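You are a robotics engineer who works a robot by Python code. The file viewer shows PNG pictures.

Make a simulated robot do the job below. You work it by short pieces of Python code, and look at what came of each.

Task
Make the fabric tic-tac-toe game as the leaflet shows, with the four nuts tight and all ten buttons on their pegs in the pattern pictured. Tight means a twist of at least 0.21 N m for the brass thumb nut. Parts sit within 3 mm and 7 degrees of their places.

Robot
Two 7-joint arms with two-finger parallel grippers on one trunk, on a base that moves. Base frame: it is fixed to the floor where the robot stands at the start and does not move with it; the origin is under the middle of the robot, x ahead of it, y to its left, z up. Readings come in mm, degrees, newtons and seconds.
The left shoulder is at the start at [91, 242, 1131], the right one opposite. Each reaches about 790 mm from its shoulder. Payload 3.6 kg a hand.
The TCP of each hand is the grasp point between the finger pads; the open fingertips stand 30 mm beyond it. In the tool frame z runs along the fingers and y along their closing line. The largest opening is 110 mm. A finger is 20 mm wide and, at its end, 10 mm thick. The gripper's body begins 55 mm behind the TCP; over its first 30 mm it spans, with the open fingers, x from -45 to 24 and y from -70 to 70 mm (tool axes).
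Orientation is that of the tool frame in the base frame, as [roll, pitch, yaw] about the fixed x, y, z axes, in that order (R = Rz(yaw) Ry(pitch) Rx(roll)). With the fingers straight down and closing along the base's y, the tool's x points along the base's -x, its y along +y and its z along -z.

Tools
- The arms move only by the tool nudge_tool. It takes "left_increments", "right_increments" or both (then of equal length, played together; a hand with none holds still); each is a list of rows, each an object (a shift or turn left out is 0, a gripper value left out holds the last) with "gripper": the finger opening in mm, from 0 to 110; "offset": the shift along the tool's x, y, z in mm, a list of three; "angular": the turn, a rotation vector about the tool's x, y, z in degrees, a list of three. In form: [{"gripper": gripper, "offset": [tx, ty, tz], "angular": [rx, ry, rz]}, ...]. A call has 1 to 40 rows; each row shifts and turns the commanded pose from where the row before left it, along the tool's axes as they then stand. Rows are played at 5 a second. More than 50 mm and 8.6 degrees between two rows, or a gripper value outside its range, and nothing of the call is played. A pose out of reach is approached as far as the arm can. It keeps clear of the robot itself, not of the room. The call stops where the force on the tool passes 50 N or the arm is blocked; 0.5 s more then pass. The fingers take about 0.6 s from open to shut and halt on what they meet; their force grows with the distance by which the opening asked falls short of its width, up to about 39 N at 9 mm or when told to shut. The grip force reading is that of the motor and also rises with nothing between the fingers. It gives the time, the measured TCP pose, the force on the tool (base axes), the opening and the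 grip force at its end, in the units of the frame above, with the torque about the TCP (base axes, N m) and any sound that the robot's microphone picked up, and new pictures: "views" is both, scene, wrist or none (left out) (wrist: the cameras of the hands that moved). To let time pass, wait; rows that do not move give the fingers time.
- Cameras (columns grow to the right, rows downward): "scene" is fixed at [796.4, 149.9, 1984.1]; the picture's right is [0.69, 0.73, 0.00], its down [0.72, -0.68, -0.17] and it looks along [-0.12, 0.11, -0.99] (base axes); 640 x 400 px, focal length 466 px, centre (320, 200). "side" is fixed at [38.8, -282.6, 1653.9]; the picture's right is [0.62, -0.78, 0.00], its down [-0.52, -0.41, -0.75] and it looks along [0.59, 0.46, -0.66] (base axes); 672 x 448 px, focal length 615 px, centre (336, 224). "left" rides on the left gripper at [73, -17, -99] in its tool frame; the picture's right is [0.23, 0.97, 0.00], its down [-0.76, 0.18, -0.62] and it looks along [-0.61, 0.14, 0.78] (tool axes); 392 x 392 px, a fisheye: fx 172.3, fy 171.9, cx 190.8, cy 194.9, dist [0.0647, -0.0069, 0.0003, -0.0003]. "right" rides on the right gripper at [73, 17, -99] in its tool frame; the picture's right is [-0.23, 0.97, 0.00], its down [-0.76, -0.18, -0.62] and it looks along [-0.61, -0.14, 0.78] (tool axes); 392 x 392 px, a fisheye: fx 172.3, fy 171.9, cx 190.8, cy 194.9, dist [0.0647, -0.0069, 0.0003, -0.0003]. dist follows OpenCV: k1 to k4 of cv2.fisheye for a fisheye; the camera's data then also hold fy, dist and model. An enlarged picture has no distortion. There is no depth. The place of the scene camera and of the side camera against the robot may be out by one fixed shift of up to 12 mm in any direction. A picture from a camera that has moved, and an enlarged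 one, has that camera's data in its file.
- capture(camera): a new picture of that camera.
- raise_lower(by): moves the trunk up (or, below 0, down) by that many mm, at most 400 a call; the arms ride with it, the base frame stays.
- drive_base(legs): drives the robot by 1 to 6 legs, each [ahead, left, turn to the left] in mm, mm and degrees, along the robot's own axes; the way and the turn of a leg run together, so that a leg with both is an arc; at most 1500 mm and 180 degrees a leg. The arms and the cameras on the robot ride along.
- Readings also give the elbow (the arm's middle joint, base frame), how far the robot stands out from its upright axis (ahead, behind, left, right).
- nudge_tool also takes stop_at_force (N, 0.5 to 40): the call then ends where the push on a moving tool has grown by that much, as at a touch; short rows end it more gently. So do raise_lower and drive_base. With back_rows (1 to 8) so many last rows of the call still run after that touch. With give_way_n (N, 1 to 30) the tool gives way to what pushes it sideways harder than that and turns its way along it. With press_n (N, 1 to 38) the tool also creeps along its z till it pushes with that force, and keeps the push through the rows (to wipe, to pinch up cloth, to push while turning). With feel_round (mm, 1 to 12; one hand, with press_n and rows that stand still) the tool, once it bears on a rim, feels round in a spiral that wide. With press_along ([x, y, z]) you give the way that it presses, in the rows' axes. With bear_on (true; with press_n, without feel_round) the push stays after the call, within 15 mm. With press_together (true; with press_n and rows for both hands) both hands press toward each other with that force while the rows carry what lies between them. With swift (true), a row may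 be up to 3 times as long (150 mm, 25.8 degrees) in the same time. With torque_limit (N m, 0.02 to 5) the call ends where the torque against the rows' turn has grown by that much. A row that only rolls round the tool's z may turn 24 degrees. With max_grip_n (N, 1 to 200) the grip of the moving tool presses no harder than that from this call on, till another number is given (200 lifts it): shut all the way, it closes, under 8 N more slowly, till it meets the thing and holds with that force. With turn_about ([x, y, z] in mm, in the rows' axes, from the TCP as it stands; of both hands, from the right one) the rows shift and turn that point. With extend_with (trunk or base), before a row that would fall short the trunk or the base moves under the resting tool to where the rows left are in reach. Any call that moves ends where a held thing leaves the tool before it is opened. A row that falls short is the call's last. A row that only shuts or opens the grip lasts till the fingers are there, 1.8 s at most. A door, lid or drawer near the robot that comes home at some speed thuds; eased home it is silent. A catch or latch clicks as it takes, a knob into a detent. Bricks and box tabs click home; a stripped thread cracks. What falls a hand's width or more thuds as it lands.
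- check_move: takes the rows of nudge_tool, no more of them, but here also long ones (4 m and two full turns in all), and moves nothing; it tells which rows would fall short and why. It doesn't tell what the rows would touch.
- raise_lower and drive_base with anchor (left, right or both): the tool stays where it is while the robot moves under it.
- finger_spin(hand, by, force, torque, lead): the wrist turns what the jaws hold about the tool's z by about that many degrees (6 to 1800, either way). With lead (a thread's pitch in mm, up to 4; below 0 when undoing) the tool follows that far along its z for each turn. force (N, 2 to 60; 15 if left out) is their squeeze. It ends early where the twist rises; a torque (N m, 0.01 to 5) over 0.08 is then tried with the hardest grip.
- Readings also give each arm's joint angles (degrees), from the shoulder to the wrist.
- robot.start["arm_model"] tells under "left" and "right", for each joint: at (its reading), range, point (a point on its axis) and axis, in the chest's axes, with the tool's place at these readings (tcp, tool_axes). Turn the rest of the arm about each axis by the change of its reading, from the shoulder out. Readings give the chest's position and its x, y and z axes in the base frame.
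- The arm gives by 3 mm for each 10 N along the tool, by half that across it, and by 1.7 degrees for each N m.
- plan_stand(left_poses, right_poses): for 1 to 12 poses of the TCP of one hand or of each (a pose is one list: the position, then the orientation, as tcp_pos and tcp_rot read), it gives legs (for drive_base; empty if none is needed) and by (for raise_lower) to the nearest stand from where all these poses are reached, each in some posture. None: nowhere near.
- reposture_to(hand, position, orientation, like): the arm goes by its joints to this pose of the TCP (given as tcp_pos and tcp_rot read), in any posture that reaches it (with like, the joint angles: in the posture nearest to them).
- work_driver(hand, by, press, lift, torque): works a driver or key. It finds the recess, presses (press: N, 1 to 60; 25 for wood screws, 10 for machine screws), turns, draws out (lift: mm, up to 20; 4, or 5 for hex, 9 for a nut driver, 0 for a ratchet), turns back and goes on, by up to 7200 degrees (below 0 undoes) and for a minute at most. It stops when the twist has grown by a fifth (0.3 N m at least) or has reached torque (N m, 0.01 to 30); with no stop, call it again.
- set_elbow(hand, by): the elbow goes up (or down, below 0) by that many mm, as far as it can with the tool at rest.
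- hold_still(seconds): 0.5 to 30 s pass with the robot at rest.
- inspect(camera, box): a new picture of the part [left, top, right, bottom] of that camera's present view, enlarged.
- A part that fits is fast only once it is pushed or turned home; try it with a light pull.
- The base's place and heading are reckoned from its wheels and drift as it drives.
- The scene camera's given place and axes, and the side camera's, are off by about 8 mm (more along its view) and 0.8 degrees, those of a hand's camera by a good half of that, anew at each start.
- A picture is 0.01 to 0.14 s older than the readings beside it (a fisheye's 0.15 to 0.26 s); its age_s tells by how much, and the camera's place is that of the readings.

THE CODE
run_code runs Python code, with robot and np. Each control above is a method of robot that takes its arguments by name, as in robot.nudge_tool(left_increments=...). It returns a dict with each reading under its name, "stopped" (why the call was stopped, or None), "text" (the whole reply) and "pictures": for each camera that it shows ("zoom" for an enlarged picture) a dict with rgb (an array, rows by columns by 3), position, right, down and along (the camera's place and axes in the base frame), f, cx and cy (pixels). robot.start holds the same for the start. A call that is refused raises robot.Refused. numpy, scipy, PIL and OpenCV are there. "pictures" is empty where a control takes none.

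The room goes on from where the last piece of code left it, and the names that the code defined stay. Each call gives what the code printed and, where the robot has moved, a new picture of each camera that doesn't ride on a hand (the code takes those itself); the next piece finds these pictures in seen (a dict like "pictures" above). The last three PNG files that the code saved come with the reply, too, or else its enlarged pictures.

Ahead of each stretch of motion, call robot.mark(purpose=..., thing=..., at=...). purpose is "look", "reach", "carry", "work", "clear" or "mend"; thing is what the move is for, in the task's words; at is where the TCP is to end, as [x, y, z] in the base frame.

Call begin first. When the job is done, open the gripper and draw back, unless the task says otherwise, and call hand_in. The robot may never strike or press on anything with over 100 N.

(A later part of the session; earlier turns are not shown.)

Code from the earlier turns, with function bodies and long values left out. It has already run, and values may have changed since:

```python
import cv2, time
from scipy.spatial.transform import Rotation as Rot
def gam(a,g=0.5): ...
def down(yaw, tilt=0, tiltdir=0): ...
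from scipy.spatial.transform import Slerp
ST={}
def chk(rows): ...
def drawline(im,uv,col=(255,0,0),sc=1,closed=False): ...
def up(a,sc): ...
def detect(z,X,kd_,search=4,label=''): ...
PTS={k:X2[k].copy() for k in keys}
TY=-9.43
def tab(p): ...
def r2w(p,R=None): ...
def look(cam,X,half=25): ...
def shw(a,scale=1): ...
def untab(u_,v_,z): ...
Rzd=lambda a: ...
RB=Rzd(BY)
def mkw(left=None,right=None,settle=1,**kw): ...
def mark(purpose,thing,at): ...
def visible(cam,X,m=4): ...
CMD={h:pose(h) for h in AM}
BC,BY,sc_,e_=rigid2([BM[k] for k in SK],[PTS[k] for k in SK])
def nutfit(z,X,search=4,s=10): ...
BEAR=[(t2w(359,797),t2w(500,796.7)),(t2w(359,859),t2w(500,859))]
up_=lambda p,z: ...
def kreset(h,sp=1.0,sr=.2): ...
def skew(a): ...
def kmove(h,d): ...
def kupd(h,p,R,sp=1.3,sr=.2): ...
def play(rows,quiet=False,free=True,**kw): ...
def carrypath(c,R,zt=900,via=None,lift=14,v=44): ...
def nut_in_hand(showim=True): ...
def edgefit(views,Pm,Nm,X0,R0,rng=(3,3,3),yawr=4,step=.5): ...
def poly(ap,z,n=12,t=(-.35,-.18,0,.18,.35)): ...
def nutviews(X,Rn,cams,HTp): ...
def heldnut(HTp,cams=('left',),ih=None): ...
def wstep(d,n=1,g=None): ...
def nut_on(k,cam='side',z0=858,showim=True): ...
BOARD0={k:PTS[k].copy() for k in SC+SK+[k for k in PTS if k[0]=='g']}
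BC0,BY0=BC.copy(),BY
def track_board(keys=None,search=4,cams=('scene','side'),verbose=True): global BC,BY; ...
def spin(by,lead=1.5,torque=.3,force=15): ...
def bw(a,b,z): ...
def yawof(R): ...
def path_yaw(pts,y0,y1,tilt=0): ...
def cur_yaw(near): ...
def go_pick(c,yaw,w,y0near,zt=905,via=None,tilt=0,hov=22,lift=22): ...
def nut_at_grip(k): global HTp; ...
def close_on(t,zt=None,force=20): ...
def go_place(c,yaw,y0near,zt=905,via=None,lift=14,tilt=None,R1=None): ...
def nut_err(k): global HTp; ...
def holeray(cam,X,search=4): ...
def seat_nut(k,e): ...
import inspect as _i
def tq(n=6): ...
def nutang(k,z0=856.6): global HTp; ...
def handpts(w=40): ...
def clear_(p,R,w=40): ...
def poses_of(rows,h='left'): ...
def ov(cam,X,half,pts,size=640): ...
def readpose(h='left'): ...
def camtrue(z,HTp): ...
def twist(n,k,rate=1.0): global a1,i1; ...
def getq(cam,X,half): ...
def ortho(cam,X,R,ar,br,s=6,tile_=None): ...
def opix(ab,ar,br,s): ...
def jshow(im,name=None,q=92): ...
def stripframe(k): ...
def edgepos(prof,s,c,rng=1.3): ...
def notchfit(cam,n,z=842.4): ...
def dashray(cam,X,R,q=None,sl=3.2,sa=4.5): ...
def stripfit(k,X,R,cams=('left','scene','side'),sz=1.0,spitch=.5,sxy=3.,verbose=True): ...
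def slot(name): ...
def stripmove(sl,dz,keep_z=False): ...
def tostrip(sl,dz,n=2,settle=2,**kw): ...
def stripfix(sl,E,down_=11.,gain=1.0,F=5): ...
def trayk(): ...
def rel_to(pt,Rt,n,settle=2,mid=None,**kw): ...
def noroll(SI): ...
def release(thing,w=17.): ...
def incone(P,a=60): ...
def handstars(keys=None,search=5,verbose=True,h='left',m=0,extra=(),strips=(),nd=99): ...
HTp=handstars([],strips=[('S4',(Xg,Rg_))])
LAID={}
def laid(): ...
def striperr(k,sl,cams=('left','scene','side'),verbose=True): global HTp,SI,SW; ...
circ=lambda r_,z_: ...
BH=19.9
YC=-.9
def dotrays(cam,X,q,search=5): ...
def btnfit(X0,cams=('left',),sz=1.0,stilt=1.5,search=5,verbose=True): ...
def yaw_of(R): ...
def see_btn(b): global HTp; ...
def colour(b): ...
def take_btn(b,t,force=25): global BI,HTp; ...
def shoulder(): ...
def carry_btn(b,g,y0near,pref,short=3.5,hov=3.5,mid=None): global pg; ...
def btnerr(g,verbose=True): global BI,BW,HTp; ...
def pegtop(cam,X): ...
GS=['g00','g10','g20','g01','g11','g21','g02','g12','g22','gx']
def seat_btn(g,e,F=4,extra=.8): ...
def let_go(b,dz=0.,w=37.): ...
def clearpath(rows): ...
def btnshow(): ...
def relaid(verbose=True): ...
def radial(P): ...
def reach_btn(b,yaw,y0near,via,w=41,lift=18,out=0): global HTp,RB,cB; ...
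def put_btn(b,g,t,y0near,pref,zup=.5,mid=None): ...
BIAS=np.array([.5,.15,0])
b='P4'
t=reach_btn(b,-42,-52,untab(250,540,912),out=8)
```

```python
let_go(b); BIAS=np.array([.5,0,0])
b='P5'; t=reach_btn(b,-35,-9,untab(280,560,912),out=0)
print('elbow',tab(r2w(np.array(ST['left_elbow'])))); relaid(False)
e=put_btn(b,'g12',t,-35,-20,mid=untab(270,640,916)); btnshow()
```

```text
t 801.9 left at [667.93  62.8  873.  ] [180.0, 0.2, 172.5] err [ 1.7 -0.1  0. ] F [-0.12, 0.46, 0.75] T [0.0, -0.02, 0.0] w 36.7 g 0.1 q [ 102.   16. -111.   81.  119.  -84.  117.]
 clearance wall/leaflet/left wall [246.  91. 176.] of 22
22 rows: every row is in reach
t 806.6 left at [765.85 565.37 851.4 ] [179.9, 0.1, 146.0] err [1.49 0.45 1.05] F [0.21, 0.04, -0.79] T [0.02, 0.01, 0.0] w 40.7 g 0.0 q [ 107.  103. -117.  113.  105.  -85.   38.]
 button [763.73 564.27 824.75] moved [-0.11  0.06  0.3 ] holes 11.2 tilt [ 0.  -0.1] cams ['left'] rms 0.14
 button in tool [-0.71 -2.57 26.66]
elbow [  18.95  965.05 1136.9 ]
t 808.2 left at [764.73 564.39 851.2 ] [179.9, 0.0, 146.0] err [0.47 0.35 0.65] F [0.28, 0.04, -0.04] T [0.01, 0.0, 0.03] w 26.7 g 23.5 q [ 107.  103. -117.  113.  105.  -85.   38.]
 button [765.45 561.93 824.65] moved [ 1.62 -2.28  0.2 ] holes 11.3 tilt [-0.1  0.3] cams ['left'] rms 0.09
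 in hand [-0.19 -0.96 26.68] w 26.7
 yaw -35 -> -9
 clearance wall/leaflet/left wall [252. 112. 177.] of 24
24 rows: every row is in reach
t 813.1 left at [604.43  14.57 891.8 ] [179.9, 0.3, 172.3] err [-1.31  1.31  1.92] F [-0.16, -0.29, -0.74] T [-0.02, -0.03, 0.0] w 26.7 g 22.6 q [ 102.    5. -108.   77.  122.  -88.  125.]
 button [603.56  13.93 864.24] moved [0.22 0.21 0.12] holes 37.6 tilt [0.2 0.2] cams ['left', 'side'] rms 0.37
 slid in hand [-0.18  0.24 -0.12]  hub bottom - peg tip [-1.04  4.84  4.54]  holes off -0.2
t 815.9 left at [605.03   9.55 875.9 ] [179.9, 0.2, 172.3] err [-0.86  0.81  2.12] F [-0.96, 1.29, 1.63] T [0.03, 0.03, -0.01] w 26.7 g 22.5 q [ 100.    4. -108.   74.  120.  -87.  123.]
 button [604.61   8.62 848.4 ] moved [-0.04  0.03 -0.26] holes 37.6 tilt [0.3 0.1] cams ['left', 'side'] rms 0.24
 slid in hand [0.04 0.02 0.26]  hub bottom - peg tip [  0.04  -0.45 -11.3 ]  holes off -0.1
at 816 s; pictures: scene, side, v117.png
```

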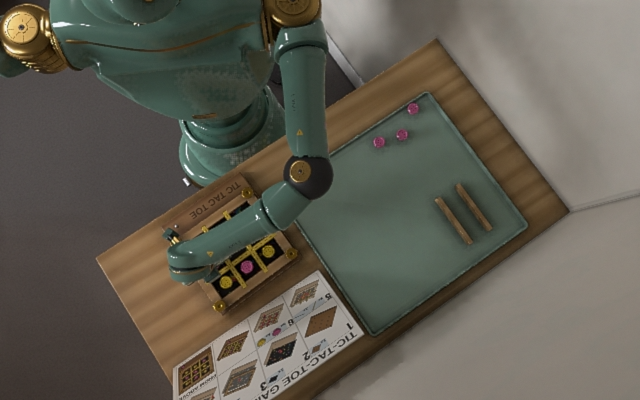

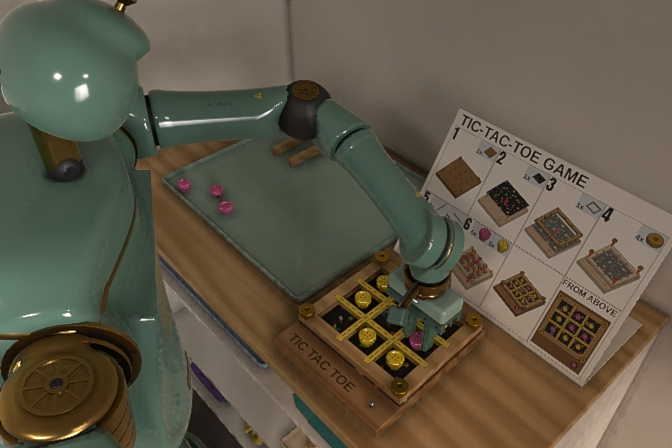

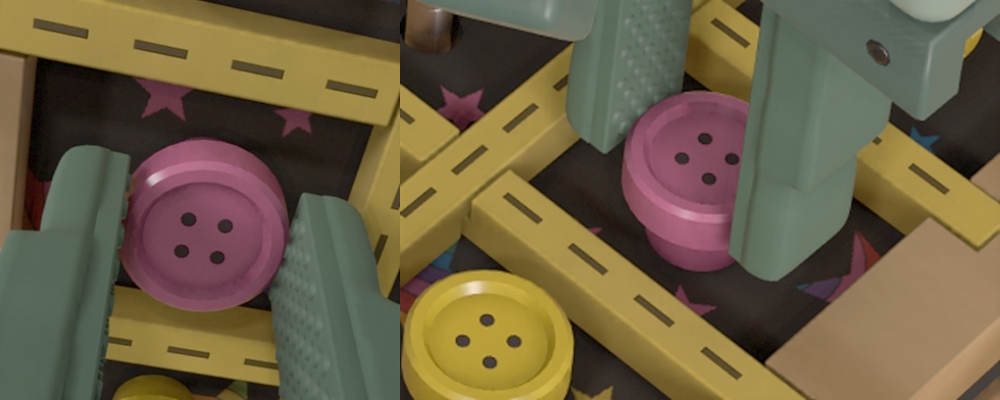

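```python
let_go(b); BIAS=np.array([.5,-.3,0])
b='P2'; t=reach_btn(b,-25,-9,untab(265,580,912),out=8)
print('elbow',tab(r2w(np.array(ST['left_elbow'])))); relaid(False)
e=put_btn(b,'g11',t,-25,-25,mid=untab(255,660,916)); btnshow()
```

```text
t 816.6 left at [606.72   8.72 874.1 ] [179.8, 0.2, 172.3] err [0.84 0.01 0.32] F [-0.27, 0.21, 1.01] T [-0.01, 0.0, 0.03] w 36.2 g 0.0 q [ 100.    4. -108.   74.  120.  -87.  123.]
 clearance wall/leaflet/left wall [278. 112. 170.] of 24
24 rows: every row is in reach
t 821.5 left at [689.94 581.78 848.7 ] [179.9, 0.0, 155.9] err [ 0.3   0.46 -1.65] F [0.22, 0.2, -0.12] T [-0.04, 0.01, -0.01] w 41.3 g 0.1 q [ 111.  118. -122.  127.   99.  -91.   52.]
 button [689.12 580.48 824.7 ] moved [-0.13 -0.03  0.24] holes 35.6 tilt [0. 0.] cams ['left'] rms 0.07
 button in tool [-1.25 -1.75 24.73]
elbow [ -57.44  979.99 1116.4 ]
t 823.0 left at [688.53 581.41 850.4 ] [179.9, 0.0, 155.9] err [-1.02  0.39 -0.5 ] F [-0.02, -0.14, 0.87] T [0.03, 0.02, 0.02] w 26.3 g 22.0 q [ 111.  118. -121.  127.  100.  -91.   52.]
 button [688.77 580.87 824.42] moved [-0.48  0.37 -0.03] holes 35.7 tilt [ 0.1 -0.1] cams ['left'] rms 0.06
 in hand [-1.27 -0.68 25.91] w 26.3
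 yaw -25 -> -23
 clearance wall/leaflet/left wall [278. 127. 172.] of 23
23 rows: every row is in reach
t 827.7 left at [610.56  75.66 889.1 ] [-179.9, -0.1, 157.8] err [-2.07  0.5  -0.01] F [-0.21, -0.06, 0.02] T [0.01, 0.01, 0.0] w 26.3 g 22.1 q [ 102.   17. -107.   93.  117.  -87.  115.]
 button [611.07  75.07 863.95] moved [-0.33 -0.19  0.03] holes 37.4 tilt [-0.2  0.3] cams ['left'] rms 0.17
 slid in hand [ 0.23 -0.31 -0.03]  hub bottom - peg tip [-1.41  4.32  4.25]  holes off -0.3
t 830.5 left at [612.26  70.53 874.6 ] [-180.0, -0.2, 157.8] err None F [-0.4, 1.0, 1.2] T [0.06, -0.01, 0.01] w 26.3 g 22.3 q [ 100.   16. -107.   91.  115.  -86.  114.]
  >> stopped in row 11 (left hand): the force on the tool changed by as much as was asked; the commanded pose now lies on the row's line, as far along as the tool got
 F [-0.33, 1.68, 1.34]
 button [612.48  70.19 848.68] moved [ 0.21 -0.29  0.14] holes 37.4 tilt [-0.1  0.3] cams ['left'] rms 0.14
 slid in hand [-0.3  -0.18 -0.15]  hub bottom - peg tip [  0.01  -0.53 -11.02]  holes off -0.3
at 831 s; pictures: scene, side, v118.png
```

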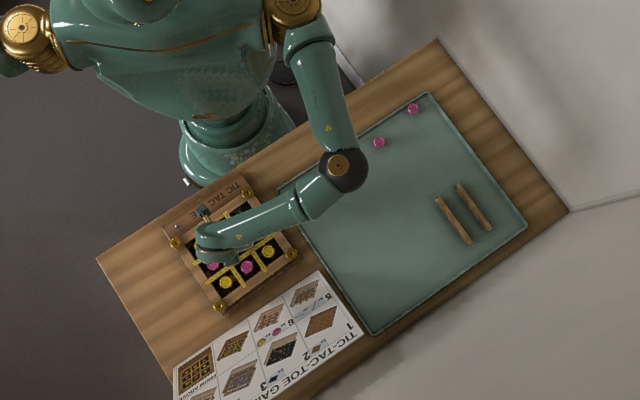

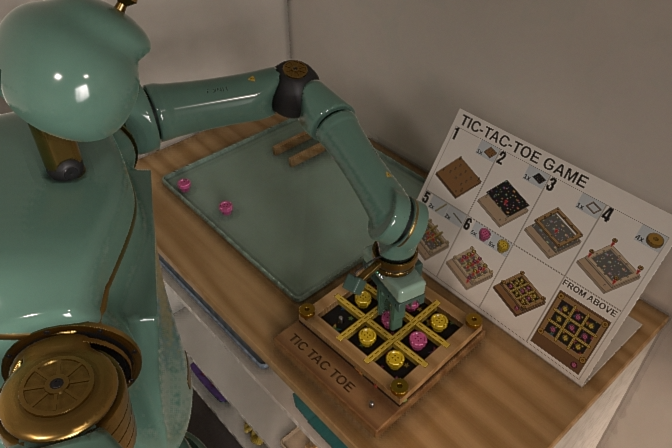

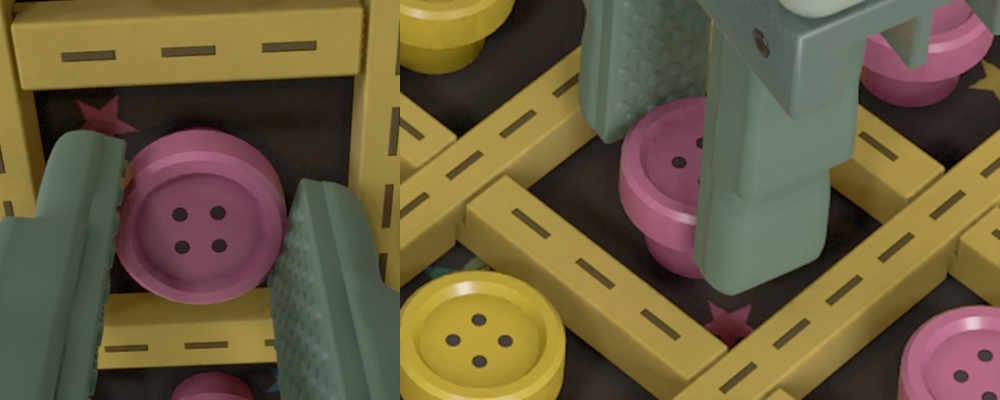

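```python
src=_i.getsource(carry_btn).replace("up_(p0,908)-(10*uh if tab(p0)[0]>490 else 0)","up_(p0,905)+14*radial(p0)"); exec(src)
let_go(b); BIAS=np.array([.5,-.5,0])
b='P3'; t=reach_btn(b,-48,-23,untab(255,560,912),out=14)
print('elbow',tab(r2w(np.array(ST['left_elbow'])))); relaid(False)
e=put_btn(b,'g00',t,-48,-90,mid=untab(235,650,916)); btnshow()
```

```text
t 831.7 left at [612.26  70.43 874.5 ] [-179.9, -0.2, 157.9] err [ 0.  -0.1 -0.1] F [-0.12, 0.24, 0.55] T [-0.01, 0.03, -0.02] w 36.6 g 0.1 q [ 100.   16. -107.   91.  115.  -86.  114.]
 clearance wall/leaflet/left wall [272. 112. 235.] of 21
21 rows: every row is in reach
t 836.0 left at [662.69 525.38 852.2 ] [180.0, 0.0, 132.9] err [-0.63  1.82  1.84] F [-0.04, -0.34, -0.16] T [-0.04, -0.02, -0.02] w 40.7 g 0.1 q [ 102.  109. -119.  136.   94.  -86.   44.]
 hand true-read [-0.06  0.46  1.07] rot [-0.02 -0.    0.04] n 2 res med/max (np.float64(0.02), np.float64(0.02), 'P3')
 button [662.5  523.01 824.71] moved [-0.11  0.06  0.25] holes 80.8 tilt [-0.1  0. ] cams ['left'] rms 0.07
 button in tool [-2.02 -1.98 28.56]
elbow [ -11.27  975.97 1141.8 ]
t 837.7 left at [663.76 523.85 850.4 ] [179.9, 0.0, 132.8] err [0.29 1.07 1.46] F [-0.11, 0.17, 0.45] T [0.0, 0.03, 0.02] w 26.5 g 23.4 q [ 102.  108. -119.  135.   94.  -85.   44.]
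 button [662.81 522.86 825.87] moved [ 0.2  -0.09  1.41] holes 80.7 tilt [0.3 0.3] cams ['left'] rms 0.13
 in hand [-0.03 -0.93 25.36] w 26.5
 yaw -48 -> -91
 clearance wall/leaflet/left wall [282. 135. 236.] of 21
21 rows: every row is in reach
t 841.9 left at [568.76 141.05 889.3 ] [179.8, 0.5, 90.1] err [ 0.1  -1.43  0.74] F [0.29, -0.26, -0.1] T [0.04, -0.02, -0.02] w 26.5 g 23.4 q [ 100.   25. -105.  114.  110.  -91.   63.]
 button [567.58 139.59 863.7 ] moved [ 0.   -0.31 -0.22] holes 37.9 tilt [-0.5 -0.1] cams ['left', 'side'] rms 0.3
 slid in hand [-0.31  0.    0.22]  hub bottom - peg tip [1.02 0.44 4.01]  holes off 0.2
t 843.4 left at [567.89 142.76 883.3 ] [179.8, 0.4, 90.1] err None F [-0.6, -0.5, 2.0] T [0.02, -0.02, -0.01] w 26.5 g 23.9 q [  99.   25. -105.  114.  110.  -91.   63.]
  >> stopped in row 5 (left hand): the force on the tool changed by as much as was asked; the commanded pose now lies on the row's line, as far along as the tool got
 F [0.33, -0.12, 1.77]
 button [566.65 141.52 859.62] moved [-0.03 -0.03  0.  ] holes 37.9 tilt [-0.6 -0.1] cams ['left', 'side'] rms 0.28
 slid in hand [-0.03 -0.03 -0.  ]  hub bottom - peg tip [ 0.08  2.34 -0.08]  holes off 0.1
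at 844 s; pictures: scene, side, v119.png
```

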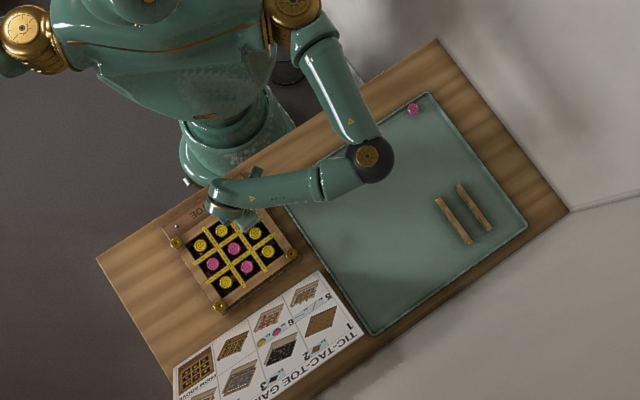

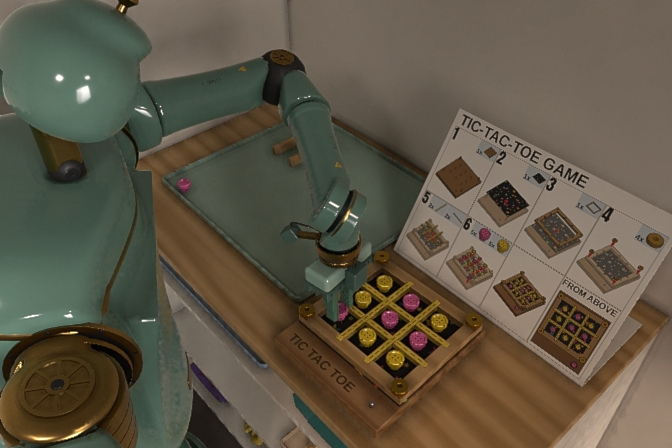

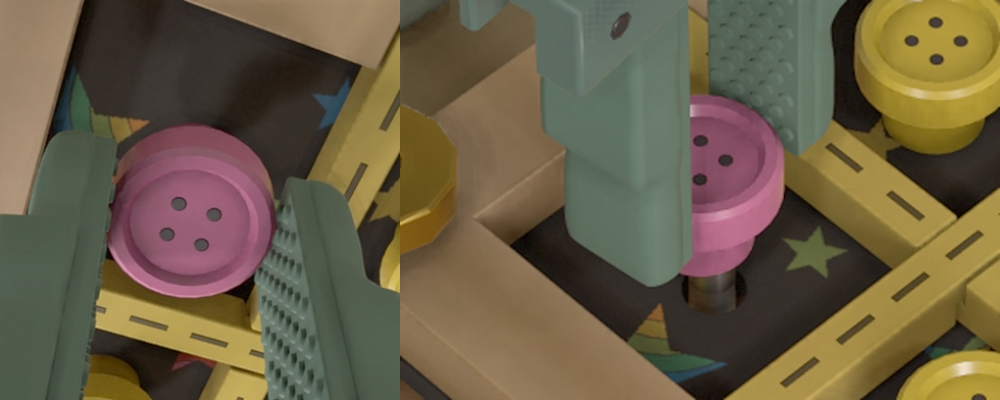

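```python
e=seat_btn(pg,e*[1,.5,1]); btnshow()
```

```text
t 846.3 left at [568.34 139.96 873.8 ] [179.9, 0.5, 90.2] err [ 0.56 -1.63  2.52] F [-2.38, -1.16, 0.44] T [-0.07, 0.09, 0.0] w 26.5 g 23.6 q [  98.   25. -105.  113.  108.  -90.   62.]
 button [567.16 139.41 848.46] moved [-0.25 -0.13  0.04] holes 37.8 tilt [-0.5  0. ] cams ['left', 'side'] rms 0.28
 slid in hand [-0.13 -0.25 -0.04]  hub bottom - peg tip [  0.56   0.23 -11.24]  holes off 0.1
at 846 s; pictures: scene, side, v120.png
```

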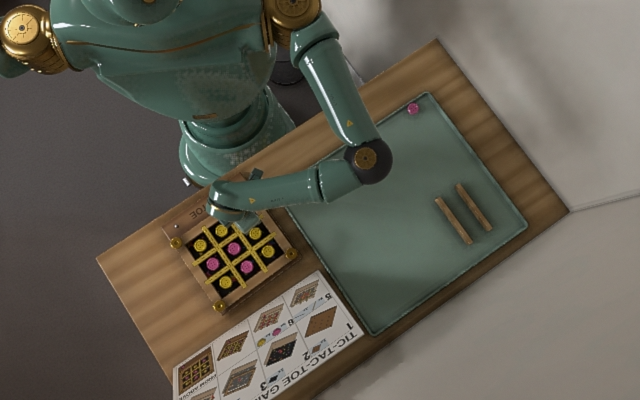

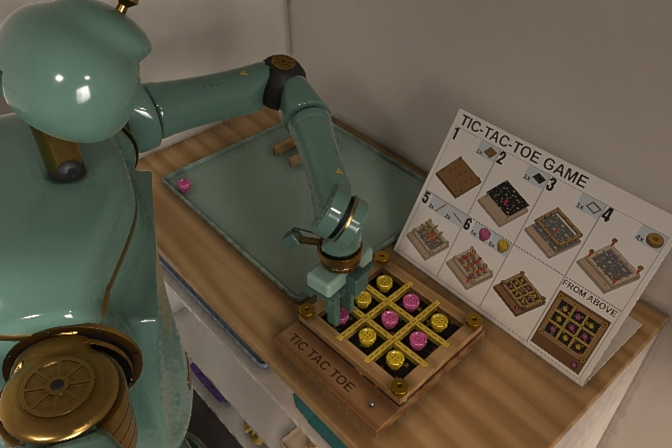

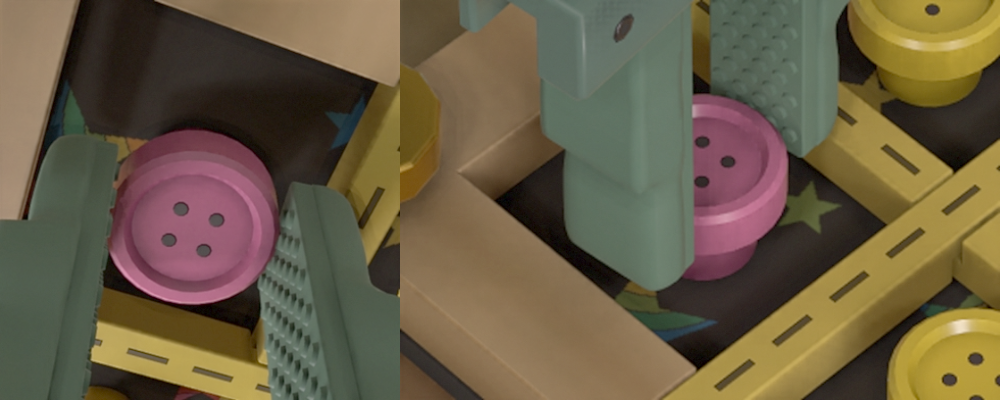

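```python
let_go(b); BIAS=np.array([.3,0,0])
b='P1'; t=reach_btn(b,-180,-91,untab(260,660,912),out=6)
print('elbow',tab(r2w(np.array(ST['left_elbow'])))); relaid(False)
w=take_btn(b,t-[0,0,.3]); assert 24<w<29
e=carry_btn(b,'gx',-180,-187,mid=untab(255,660,916),short=4.5); btnshow()
```

```text
t 846.9 left at [568.65 140.35 873.6 ] [-180.0, 0.5, 89.8] err [ 0.86 -1.23  2.32] F [-1.34, -0.77, 0.26] T [-0.02, 0.01, 0.02] w 36.5 g 0.0 q [  98.   25. -105.  113.  108.  -90.   61.]
 clearance wall/leaflet/left wall [280. 121. 107.] of 23
23 rows: every row is in reach
t 851.6 left at [659.92 651.25 849.6 ] [179.8, 0.0, 1.2] err [ 0.23  0.43 -0.76] F [0.39, 0.26, -0.08] T [0.02, -0.01, -0.01] w 40.9 g 0.0 q [ 103.  130. -116.  126.   99.  -86. -119.]
 hand true-read [-0.52 -0.95  0.76] rot [-0.  0.  0.] n 1 res med/max (np.float64(0.01), np.float64(0.01), 'P1')
 button [659.81 651.69 824.75] moved [ 0.13 -0.04  0.29] holes 44.6 tilt [-0.  -0.1] cams ['left'] rms 0.15
 button in tool [ 0.42 -1.48 25.61]
elbow [-123.92  979.11 1134.  ]
code28:15: RuntimeWarning: invalid value encountered in scalar divide
  return t,np.degrees(th),abs(z)/(w*abs(a)**2).sum(),Pw-(Pm@R.T+t)
t 853.0 left at [659.82 651.25 850.  ] [179.9, 0.0, 1.2] err [0.07 0.27 0.  ] F [0.23, 0.15, 0.48] T [0.0, 0.01, 0.02] w 26.4 g 22.6 q [ 103.  130. -116.  126.   99.  -86. -119.]
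 button [660.82 651.74 823.98] moved [ 1.14  0.01 -0.48] holes 44.6 tilt [-0.3 -0.2] cams ['left'] rms 0.17
 in hand [-0.36 -1.16 26.25] w 26.4
 yaw -180 -> -186
 clearance wall/leaflet/left wall [251. 129. 104.] of 28
28 rows: every row is in reach
t 858.7 left at [473.8    3.68 883.2 ] [-179.9, 0.2, -4.4] err [-0.27  0.65 -1.34] F [-0.27, -0.12, -0.35] T [0.01, 0.01, -0.02] w 26.4 g 22.4 q [ 95.  -5. -99.  85. 115. -97. -29.]
 button [472.22   3.03 858.02] moved [-0.33 -0.33  0.25] holes 39.0 tilt [-0.1  0.3] cams ['left', 'side'] rms 0.27
 slid in hand [-0.3   0.36 -0.25]  hub bottom - peg tip [1.13 2.22 3.22]  holes off 0.2
at 859 s; pictures: scene, side, v121.png
```

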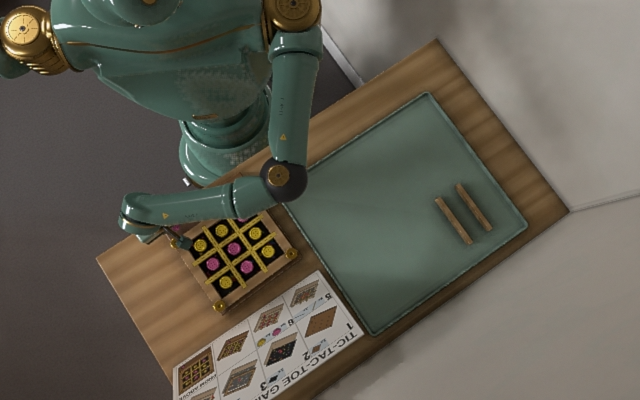

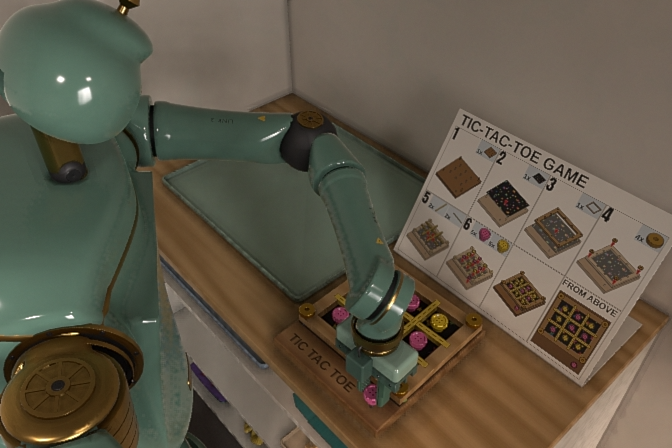

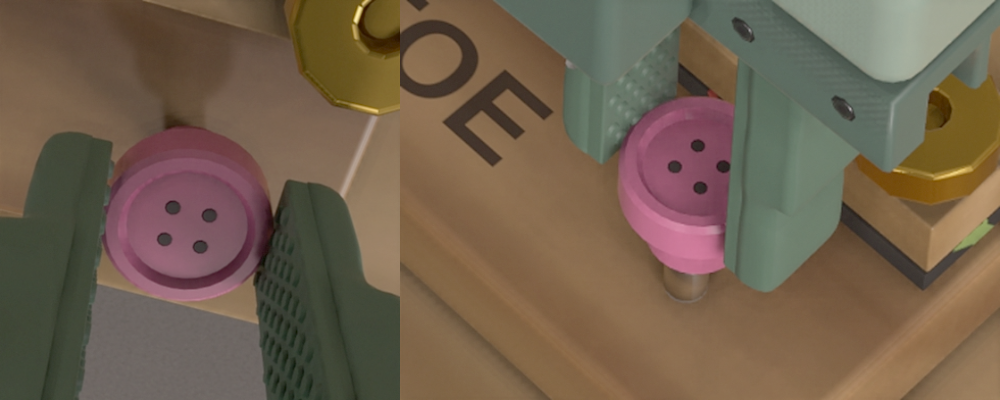

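```python
print('bad fit was',BC,BY)
def setboard(bc,by):
    global BC,BY
    BC=np.array(bc,float); BY=by; R=Rzd(BY-BY0)
    for k_ in BOARD0: PTS[k_]=R@(BOARD0[k_]-np.r_[BC0,0])+np.r_[BC,0]
setboard([612.22,70.57],-7.34)
def strips_now(verbose=True):
    for k_,sl_ in(('S1','far'),('S2','near'),('S3','right'),('S4','left')):
        Xs_,Rs_=slot(sl_); X_,R_=stripfit(k_,Xs_+[0,0,.12],Rs_,cams=('scene','side'),sz=.3,spitch=.1,sxy=.6,verbose=verbose)
        print(' ',k_,'vs slot',(Rs_.T@(X_-Xs_)).round(2),np.degrees(np.arctan2((Rs_.T@R_)[1,0],1)).round(2),np.degrees(R_[2,0]).round(2))
        LAID[k_]=(Rzd(BY).T@(X_-bw(0,0,0)),Rzd(BY).T@R_)
strips_now()
for k_ in('s_fl','s_fr','s_nl','s_nr'):
    for cam in('scene','side'):
        X=up_(PTS[k_],856.5)
        if visible(cam,X,0): print(k_,cam,(detect(look(cam,X,20),X,'nut',3,k_)['W']-X).round(2))
e=btnerr('gx')
```

```text
bad fit was [611.31  70.99] -6.173368505610002
   scene [(-88, 0.03), (-74, 0.02), (-59, 0.01), (-44, 0.01), (-15, 0.01), (0, 0.01), (15, 0.0), (44, 0.02), (59, 0.04), (74, 0.03), (88, 0.05)]
   side [(-88, 0.03), (-74, 0.04), (-59, 0.03), (-44, 0.03)]
  S1 moved [ 0.51  0.07 -0.03  0.02  0.  ] -> [640.03  66.41 842.49] yaw 82.68 pitch -0.0
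  S1 vs slot [ 0.13 -0.5   0.09] 0.02 -0.0
   scene [(-88, 0.02), (-74, 0.02), (-59, 0.03), (-44, 0.03), (-15, 0.01), (0, 0.01), (15, 0.01), (44, 0.02), (59, 0.0), (74, 0.01), (88, 0.05)]
   side [(88, 0.01)]
  S2 moved [ 0.2   0.06  0.05 -0.16  0.01] -> [586.16  73.31 842.57] yaw 82.5 pitch -0.01
  S2 vs slot [ 0.09 -0.19  0.17] -0.16 -0.01
   scene [(-78, 0.01), (-65, 0.01), (-52, 0.02), (-39, 0.01), (-26, 0.03), (-13, 0.02), (0, 0.0), (13, 0.01), (26, 0.02), (39, 0.02), (52, 0.04), (65, 0.01), (78, 0.01)]
   side [(13, 0.03), (26, 0.01), (39, 0.01), (52, 0.02), (65, 0.02), (78, 0.01)]
  S3 moved [ 0.21 -0.02  0.01 -0.16  0.01] -> [608.98  39.03 842.53] yaw -7.5 pitch -0.01
  S3 vs slot [0.21 0.01 0.13] -0.16 -0.01
   scene [(-52, 0.02), (-39, 0.01), (-26, 0.02), (-13, 0.01), (0, 0.01), (13, 0.02), (26, 0.0), (39, 0.02), (52, 0.02), (65, 0.02), (78, 0.0)]
  S4 moved [ 0.31  0.16  0.01 -0.18  0.01] -> [617.01 100.7  842.53] yaw -7.52 pitch -0.01
  S4 vs slot [0.29 0.2  0.13] -0.18 -0.01
s_fl scene [ 0.25 -0.06  0.  ]
s_fr scene [ 0.09 -0.25  0.  ]
s_fr side [-0.12 -0.34  0.  ]
s_nl side [-0.03 -0.06  0.  ]
 button [472.21   3.02 858.03] moved [-0.01  0.    0.  ] holes 39.0 tilt [-0.1  0.3] cams ['left', 'side'] rms 0.26
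 slid in hand [-0.01  0.   -0.  ]  hub bottom - peg tip [ 1.62 -0.23  3.24]  holes off 1.3
at 859 s; pictures: 5757_zoom.png, 5758_zoom.png, 5759_zoom.png
```

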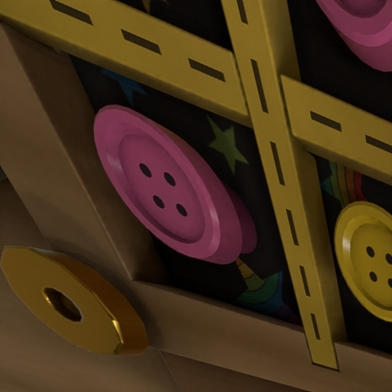

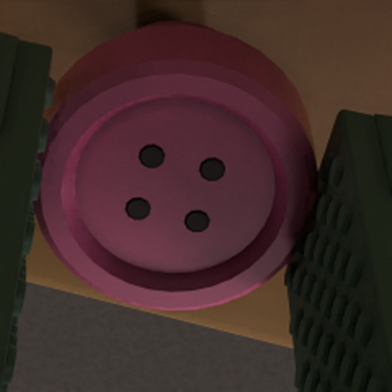

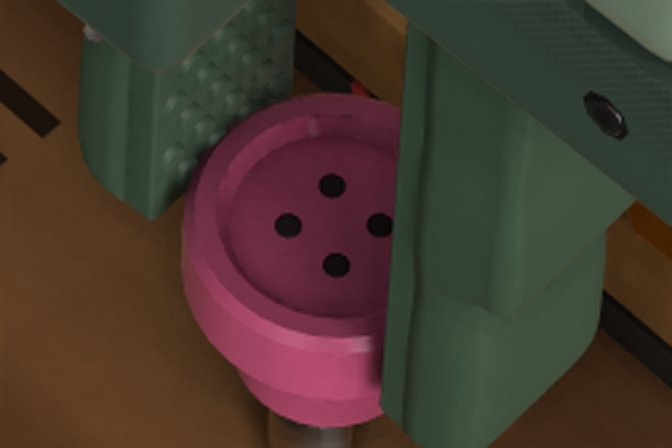

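```python
mark('carry',colour(b),r2w(*CMD['left'])[0]-[1.6,0,14])
e=seat_btn('gx',np.array([e[0]+.1,0,e[2]])); btnshow()
```

```text
t 861.1 left at [471.88   2.62 871.4 ] [-179.7, 0.3, -4.3] err [-0.4  -0.56  2.11] F [0.03, 2.94, 0.13] T [0.17, 0.0, 0.01] w 26.4 g 22.7 q [  93.   -5. -100.   84.  114.  -96.  -29.]
 button [470.49   2.63 845.59] moved [ 0.1   0.05 -0.4 ] holes 39.0 tilt [0.1 0.4] cams ['left', 'side'] rms 0.48
 slid in hand [ 0.1  -0.06  0.4 ]  hub bottom - peg tip [-0.16 -0.55 -9.21]  holes off 1.4
at 861 s; pictures: scene, side, v122.png
```

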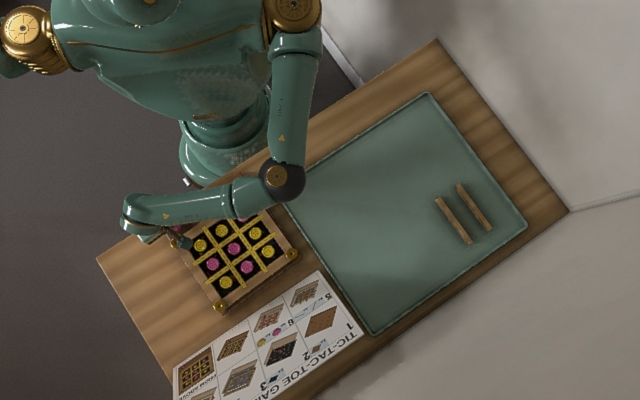

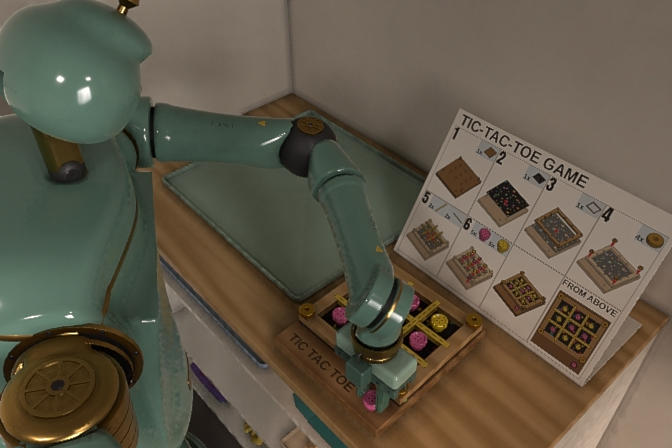

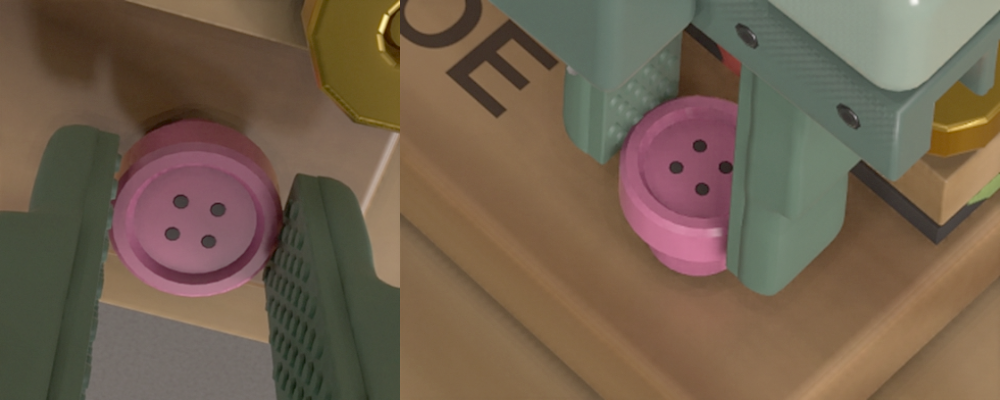

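```python
r=play({'left':wstep([0,.3,-3.0],2)+[{},{},{}]},free=False,stop_at_force=4); e=btnerr('gx')
```

```text
t 862.3 left at [472.39   3.01 870.1 ] [-179.8, 0.3, -4.4] err [ 0.1  -0.46  3.81] F [-0.18, 2.58, 3.82] T [0.12, 0.0, -0.01] w 26.4 g 22.7 q [  93.   -5. -100.   84.  113.  -96.  -29.]
 button [470.37   2.65 843.51] moved [ 0.07 -0.51  0.14] holes 39.0 tilt [-0.1  0.3] cams ['left', 'side'] rms 0.35
 slid in hand [ 0.12  0.5  -0.14]  hub bottom - peg tip [ -0.25  -0.6  -11.29]  holes off 1.3
at 862 s; pictures: scene, side, 5786_zoom.png, 5787_zoom.png, 5788_zoom.png
```

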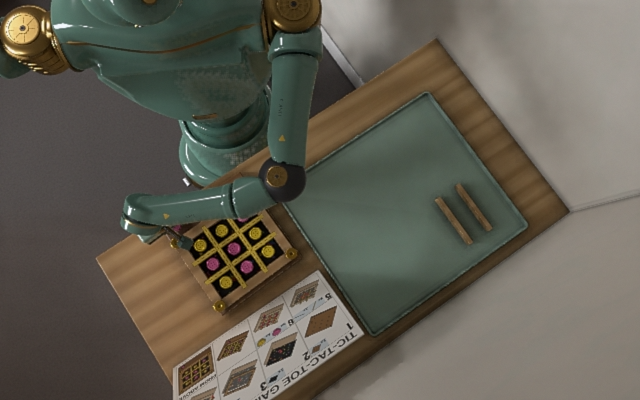

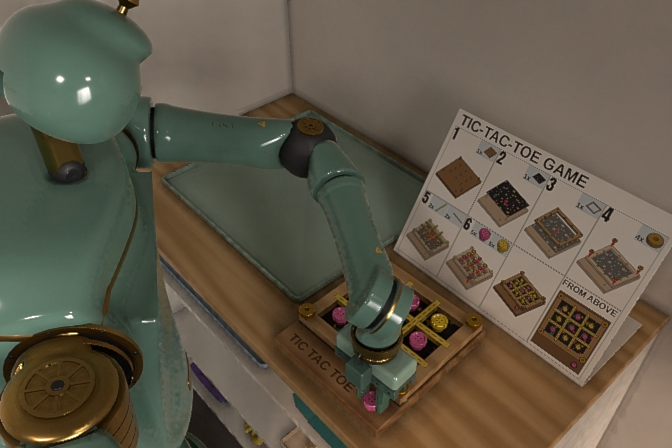

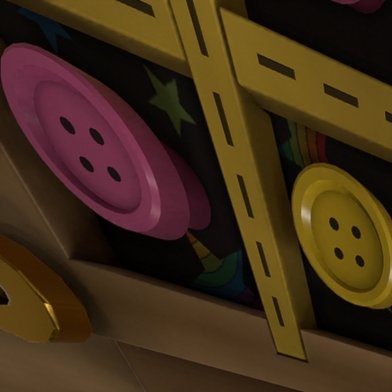

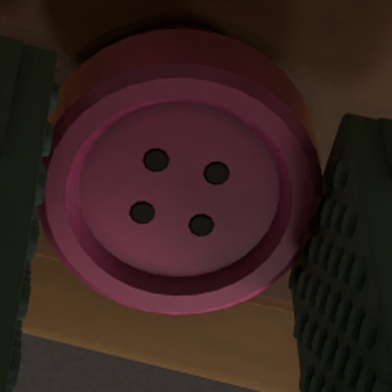

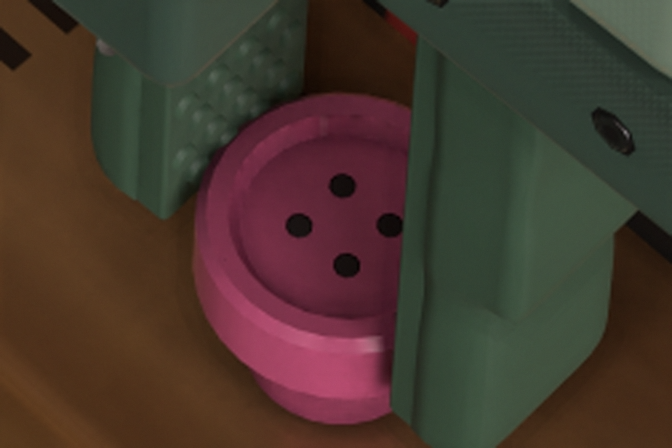

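```python
let_go(b,1.0)
p0,R0=r2w(*CMD['left']); end=untab(270,640,1000); mark('clear','pink button',end)
rows=mkw(left=[dict(p=p0+[0,0,22],v=14,r=0),dict(p=up_(p0,950),r=40),dict(p=untab(190,430,990),g=75,r=120),dict(p=end)],settle=2); clearpath(rows)
if chk(rows): r=play(rows)
print(ST['left_gripper_width'],ST['right_gripper_width'])
shw(gam(ortho('scene',bw(0,0,846),Rzd(BY),(-170,125),(-135,135),3.2),.6))
z=robot.inspect(camera='side',box=[262,240,500,440])['pictures']['zoom']; shw(up(gam(z['rgb'],.7),1.6))
```

```text
t 863.4 left at [472.78   2.6  869.6 ] [-179.8, 0.3, -4.4] err [ 0.5  -0.86  2.31] F [-0.31, 0.4, 0.7] T [-0.02, -0.02, 0.02] w 37.0 g 0.3 q [  93.   -5. -100.   84.  113.  -96.  -29.]
 clearance wall/leaflet/left wall [212. 138. 356.] of 19
19 rows: every row is in reach
t 867.3 left at [752.99 384.18 999.6 ] [-179.8, 0.4, -4.4] err [-1.67 -2.77 -0.4 ] F [0.06, -0.19, -0.16] T [-0.02, 0.02, -0.02] w 74.6 g 0.0 q [ 106.   78.  -90.  119.  133. -117.  -68.]
74.6 75.2
at 867 s; pictures: scene, side, v123.png, v124.png
```

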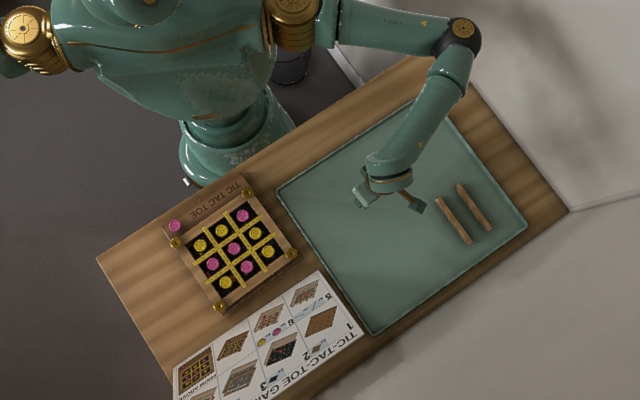

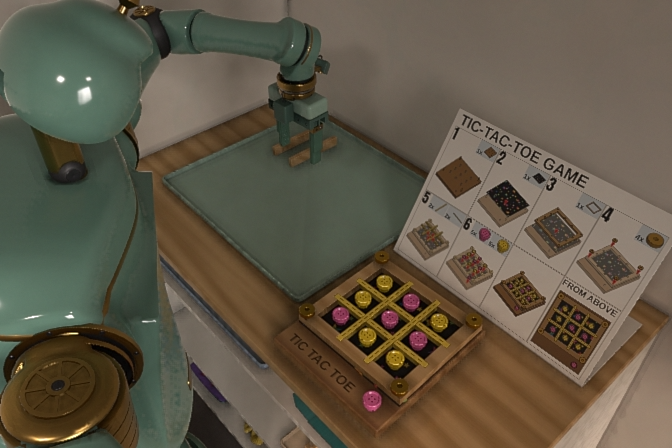

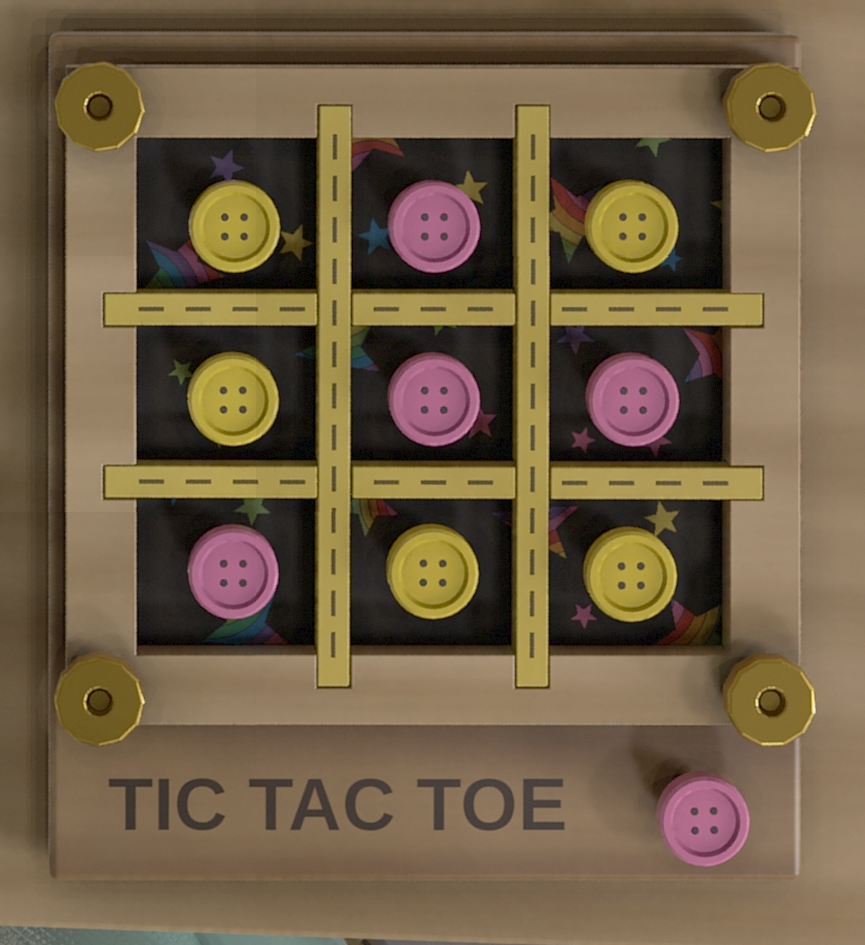

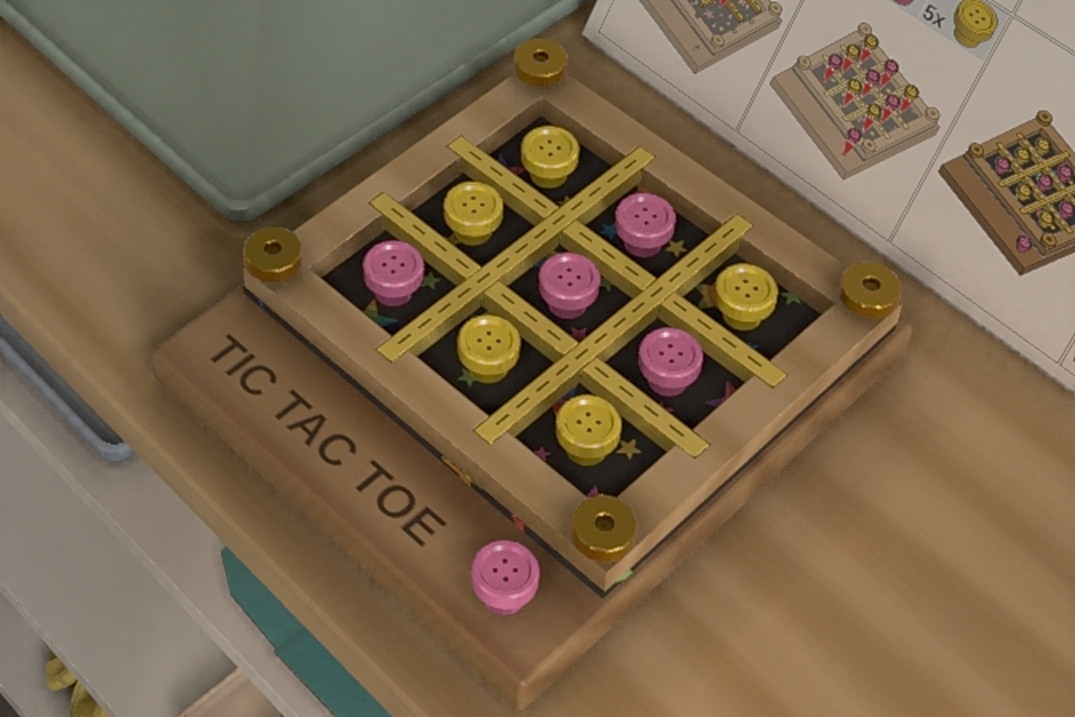

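```python
for g in GS:
    X0=up_(PTS[g],(824 if g=='gx' else 828.5)+BH); X,R=btnfit(X0,cams=('scene','side'),sz=3.,verbose=False)
    print(g,'off its place',(X-X0).round(2),'tilt',round(np.degrees(np.arccos(R[2,2])),1),'holes',round((yaw_of(R)-BY)%90-45,1))
strips_now(False)
for k_ in('s_fl','s_fr','s_nl','s_nr'):
    z_=nut_on(k_,'side',showim=False)[0]; X=up_(PTS[k_],856.5); print('   flats',nutfit(look('scene',X,22),X,3)[1])
im=gam(ortho('scene',untab(430,828,827),Rzd(TY),(-90,90),(-55,55),4),.6).copy()
for a_,b_ in BEAR: drawline(im,opix([tab(np.r_[p,0])[:2]-[430,828] for p in(a_,b_)],(-90,90),(-55,55),4))
X,Rr=bw(0,0,0),None
z=robot.inspect(camera='side',box=[525,280,625,385])['pictures']['zoom']
shw(np.hstack([im,cv2.resize(gam(z['rgb'],.7),(1080,im.shape[0]))]))
```

```text
g00 off its place [ 0.42  0.2  -0.02] tilt 0.1 holes -0.3
g10 off its place [ 0.42  0.21 -0.04] tilt 0.1 holes 0.3
g20 off its place [ 0.36 -0.19 -0.05] tilt 0.1 holes 0.1
g01 off its place [ 0.41 -0.14 -0.03] tilt 0.1 holes -0.4
g11 off its place [ 0.27 -0.47 -0.05] tilt 0.1 holes -0.3
g21 off its place [ 0.33 -0.51 -0.07] tilt 0.1 holes 0.1
g02 off its place [-0.41  0.23 -0.02] tilt 0.1 holes 0.1
g12 off its place [ 0.23 -0.5  -0.05] tilt 0.0 holes -0.2
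g22 off its place [ 0.35 -0.34 -0.07] tilt 0.1 holes -0.2
gx off its place [-0.2  -0.52 -0.44] tilt 0.0 holes 1.3
  S1 vs slot [ 0.13 -0.51  0.12] 0.02 0.01
  S2 vs slot [ 0.07 -0.2   0.14] -0.15 0.01
  S3 vs slot [0.22 0.   0.13] -0.15 -0.01
  S4 vs slot [0.3  0.18 0.14] -0.18 -0.01
side s_fl nut top z 856.5 turn 6.0
   flats 2.0
side s_fr nut top z 856.3 turn 1.0
   flats 2.0
side s_nl nut top z 856.75 turn 5.5
   flats 7.0
side s_nr nut top z 856.4 turn 24.0
   flats 25.0
at 867 s; pictures: v125.png
```

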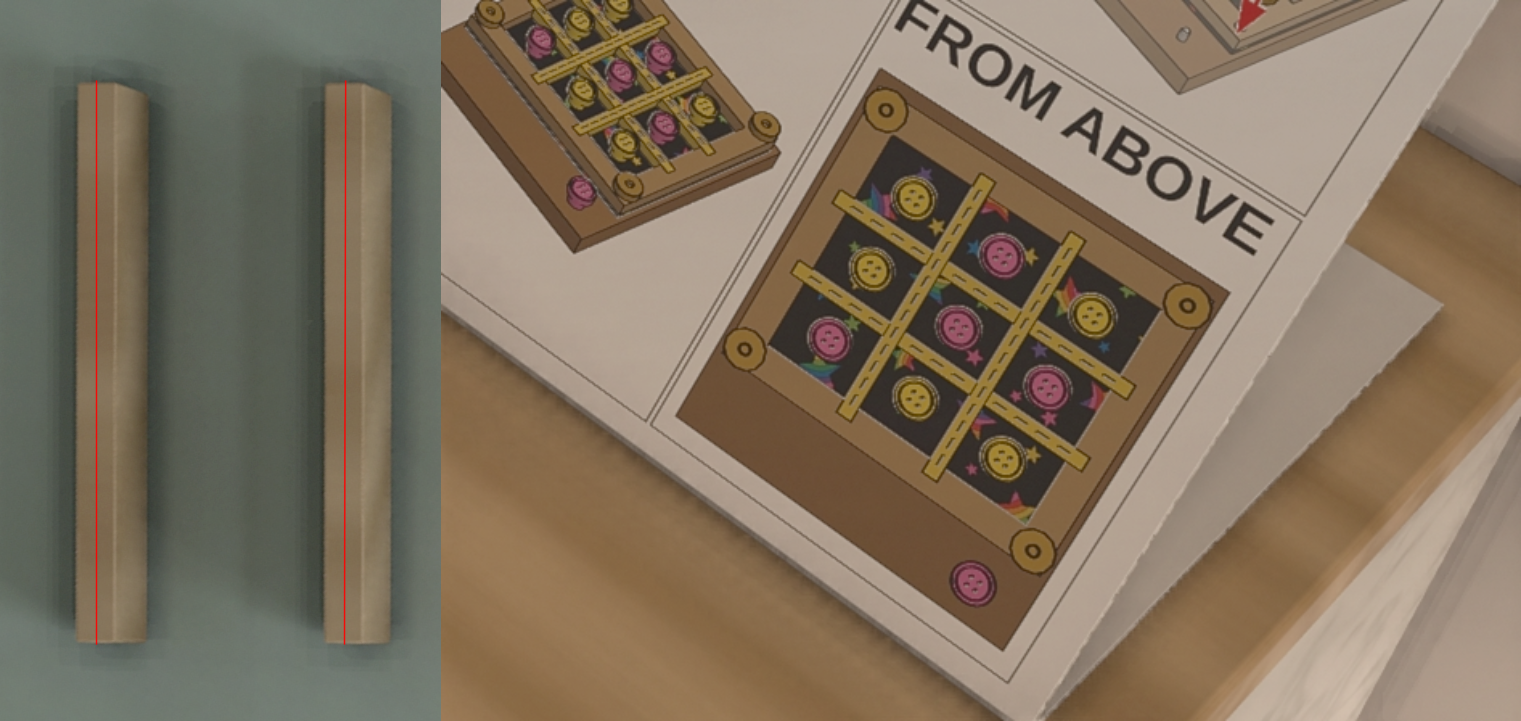

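Request:
hand_in()

```text
Handed in.
```

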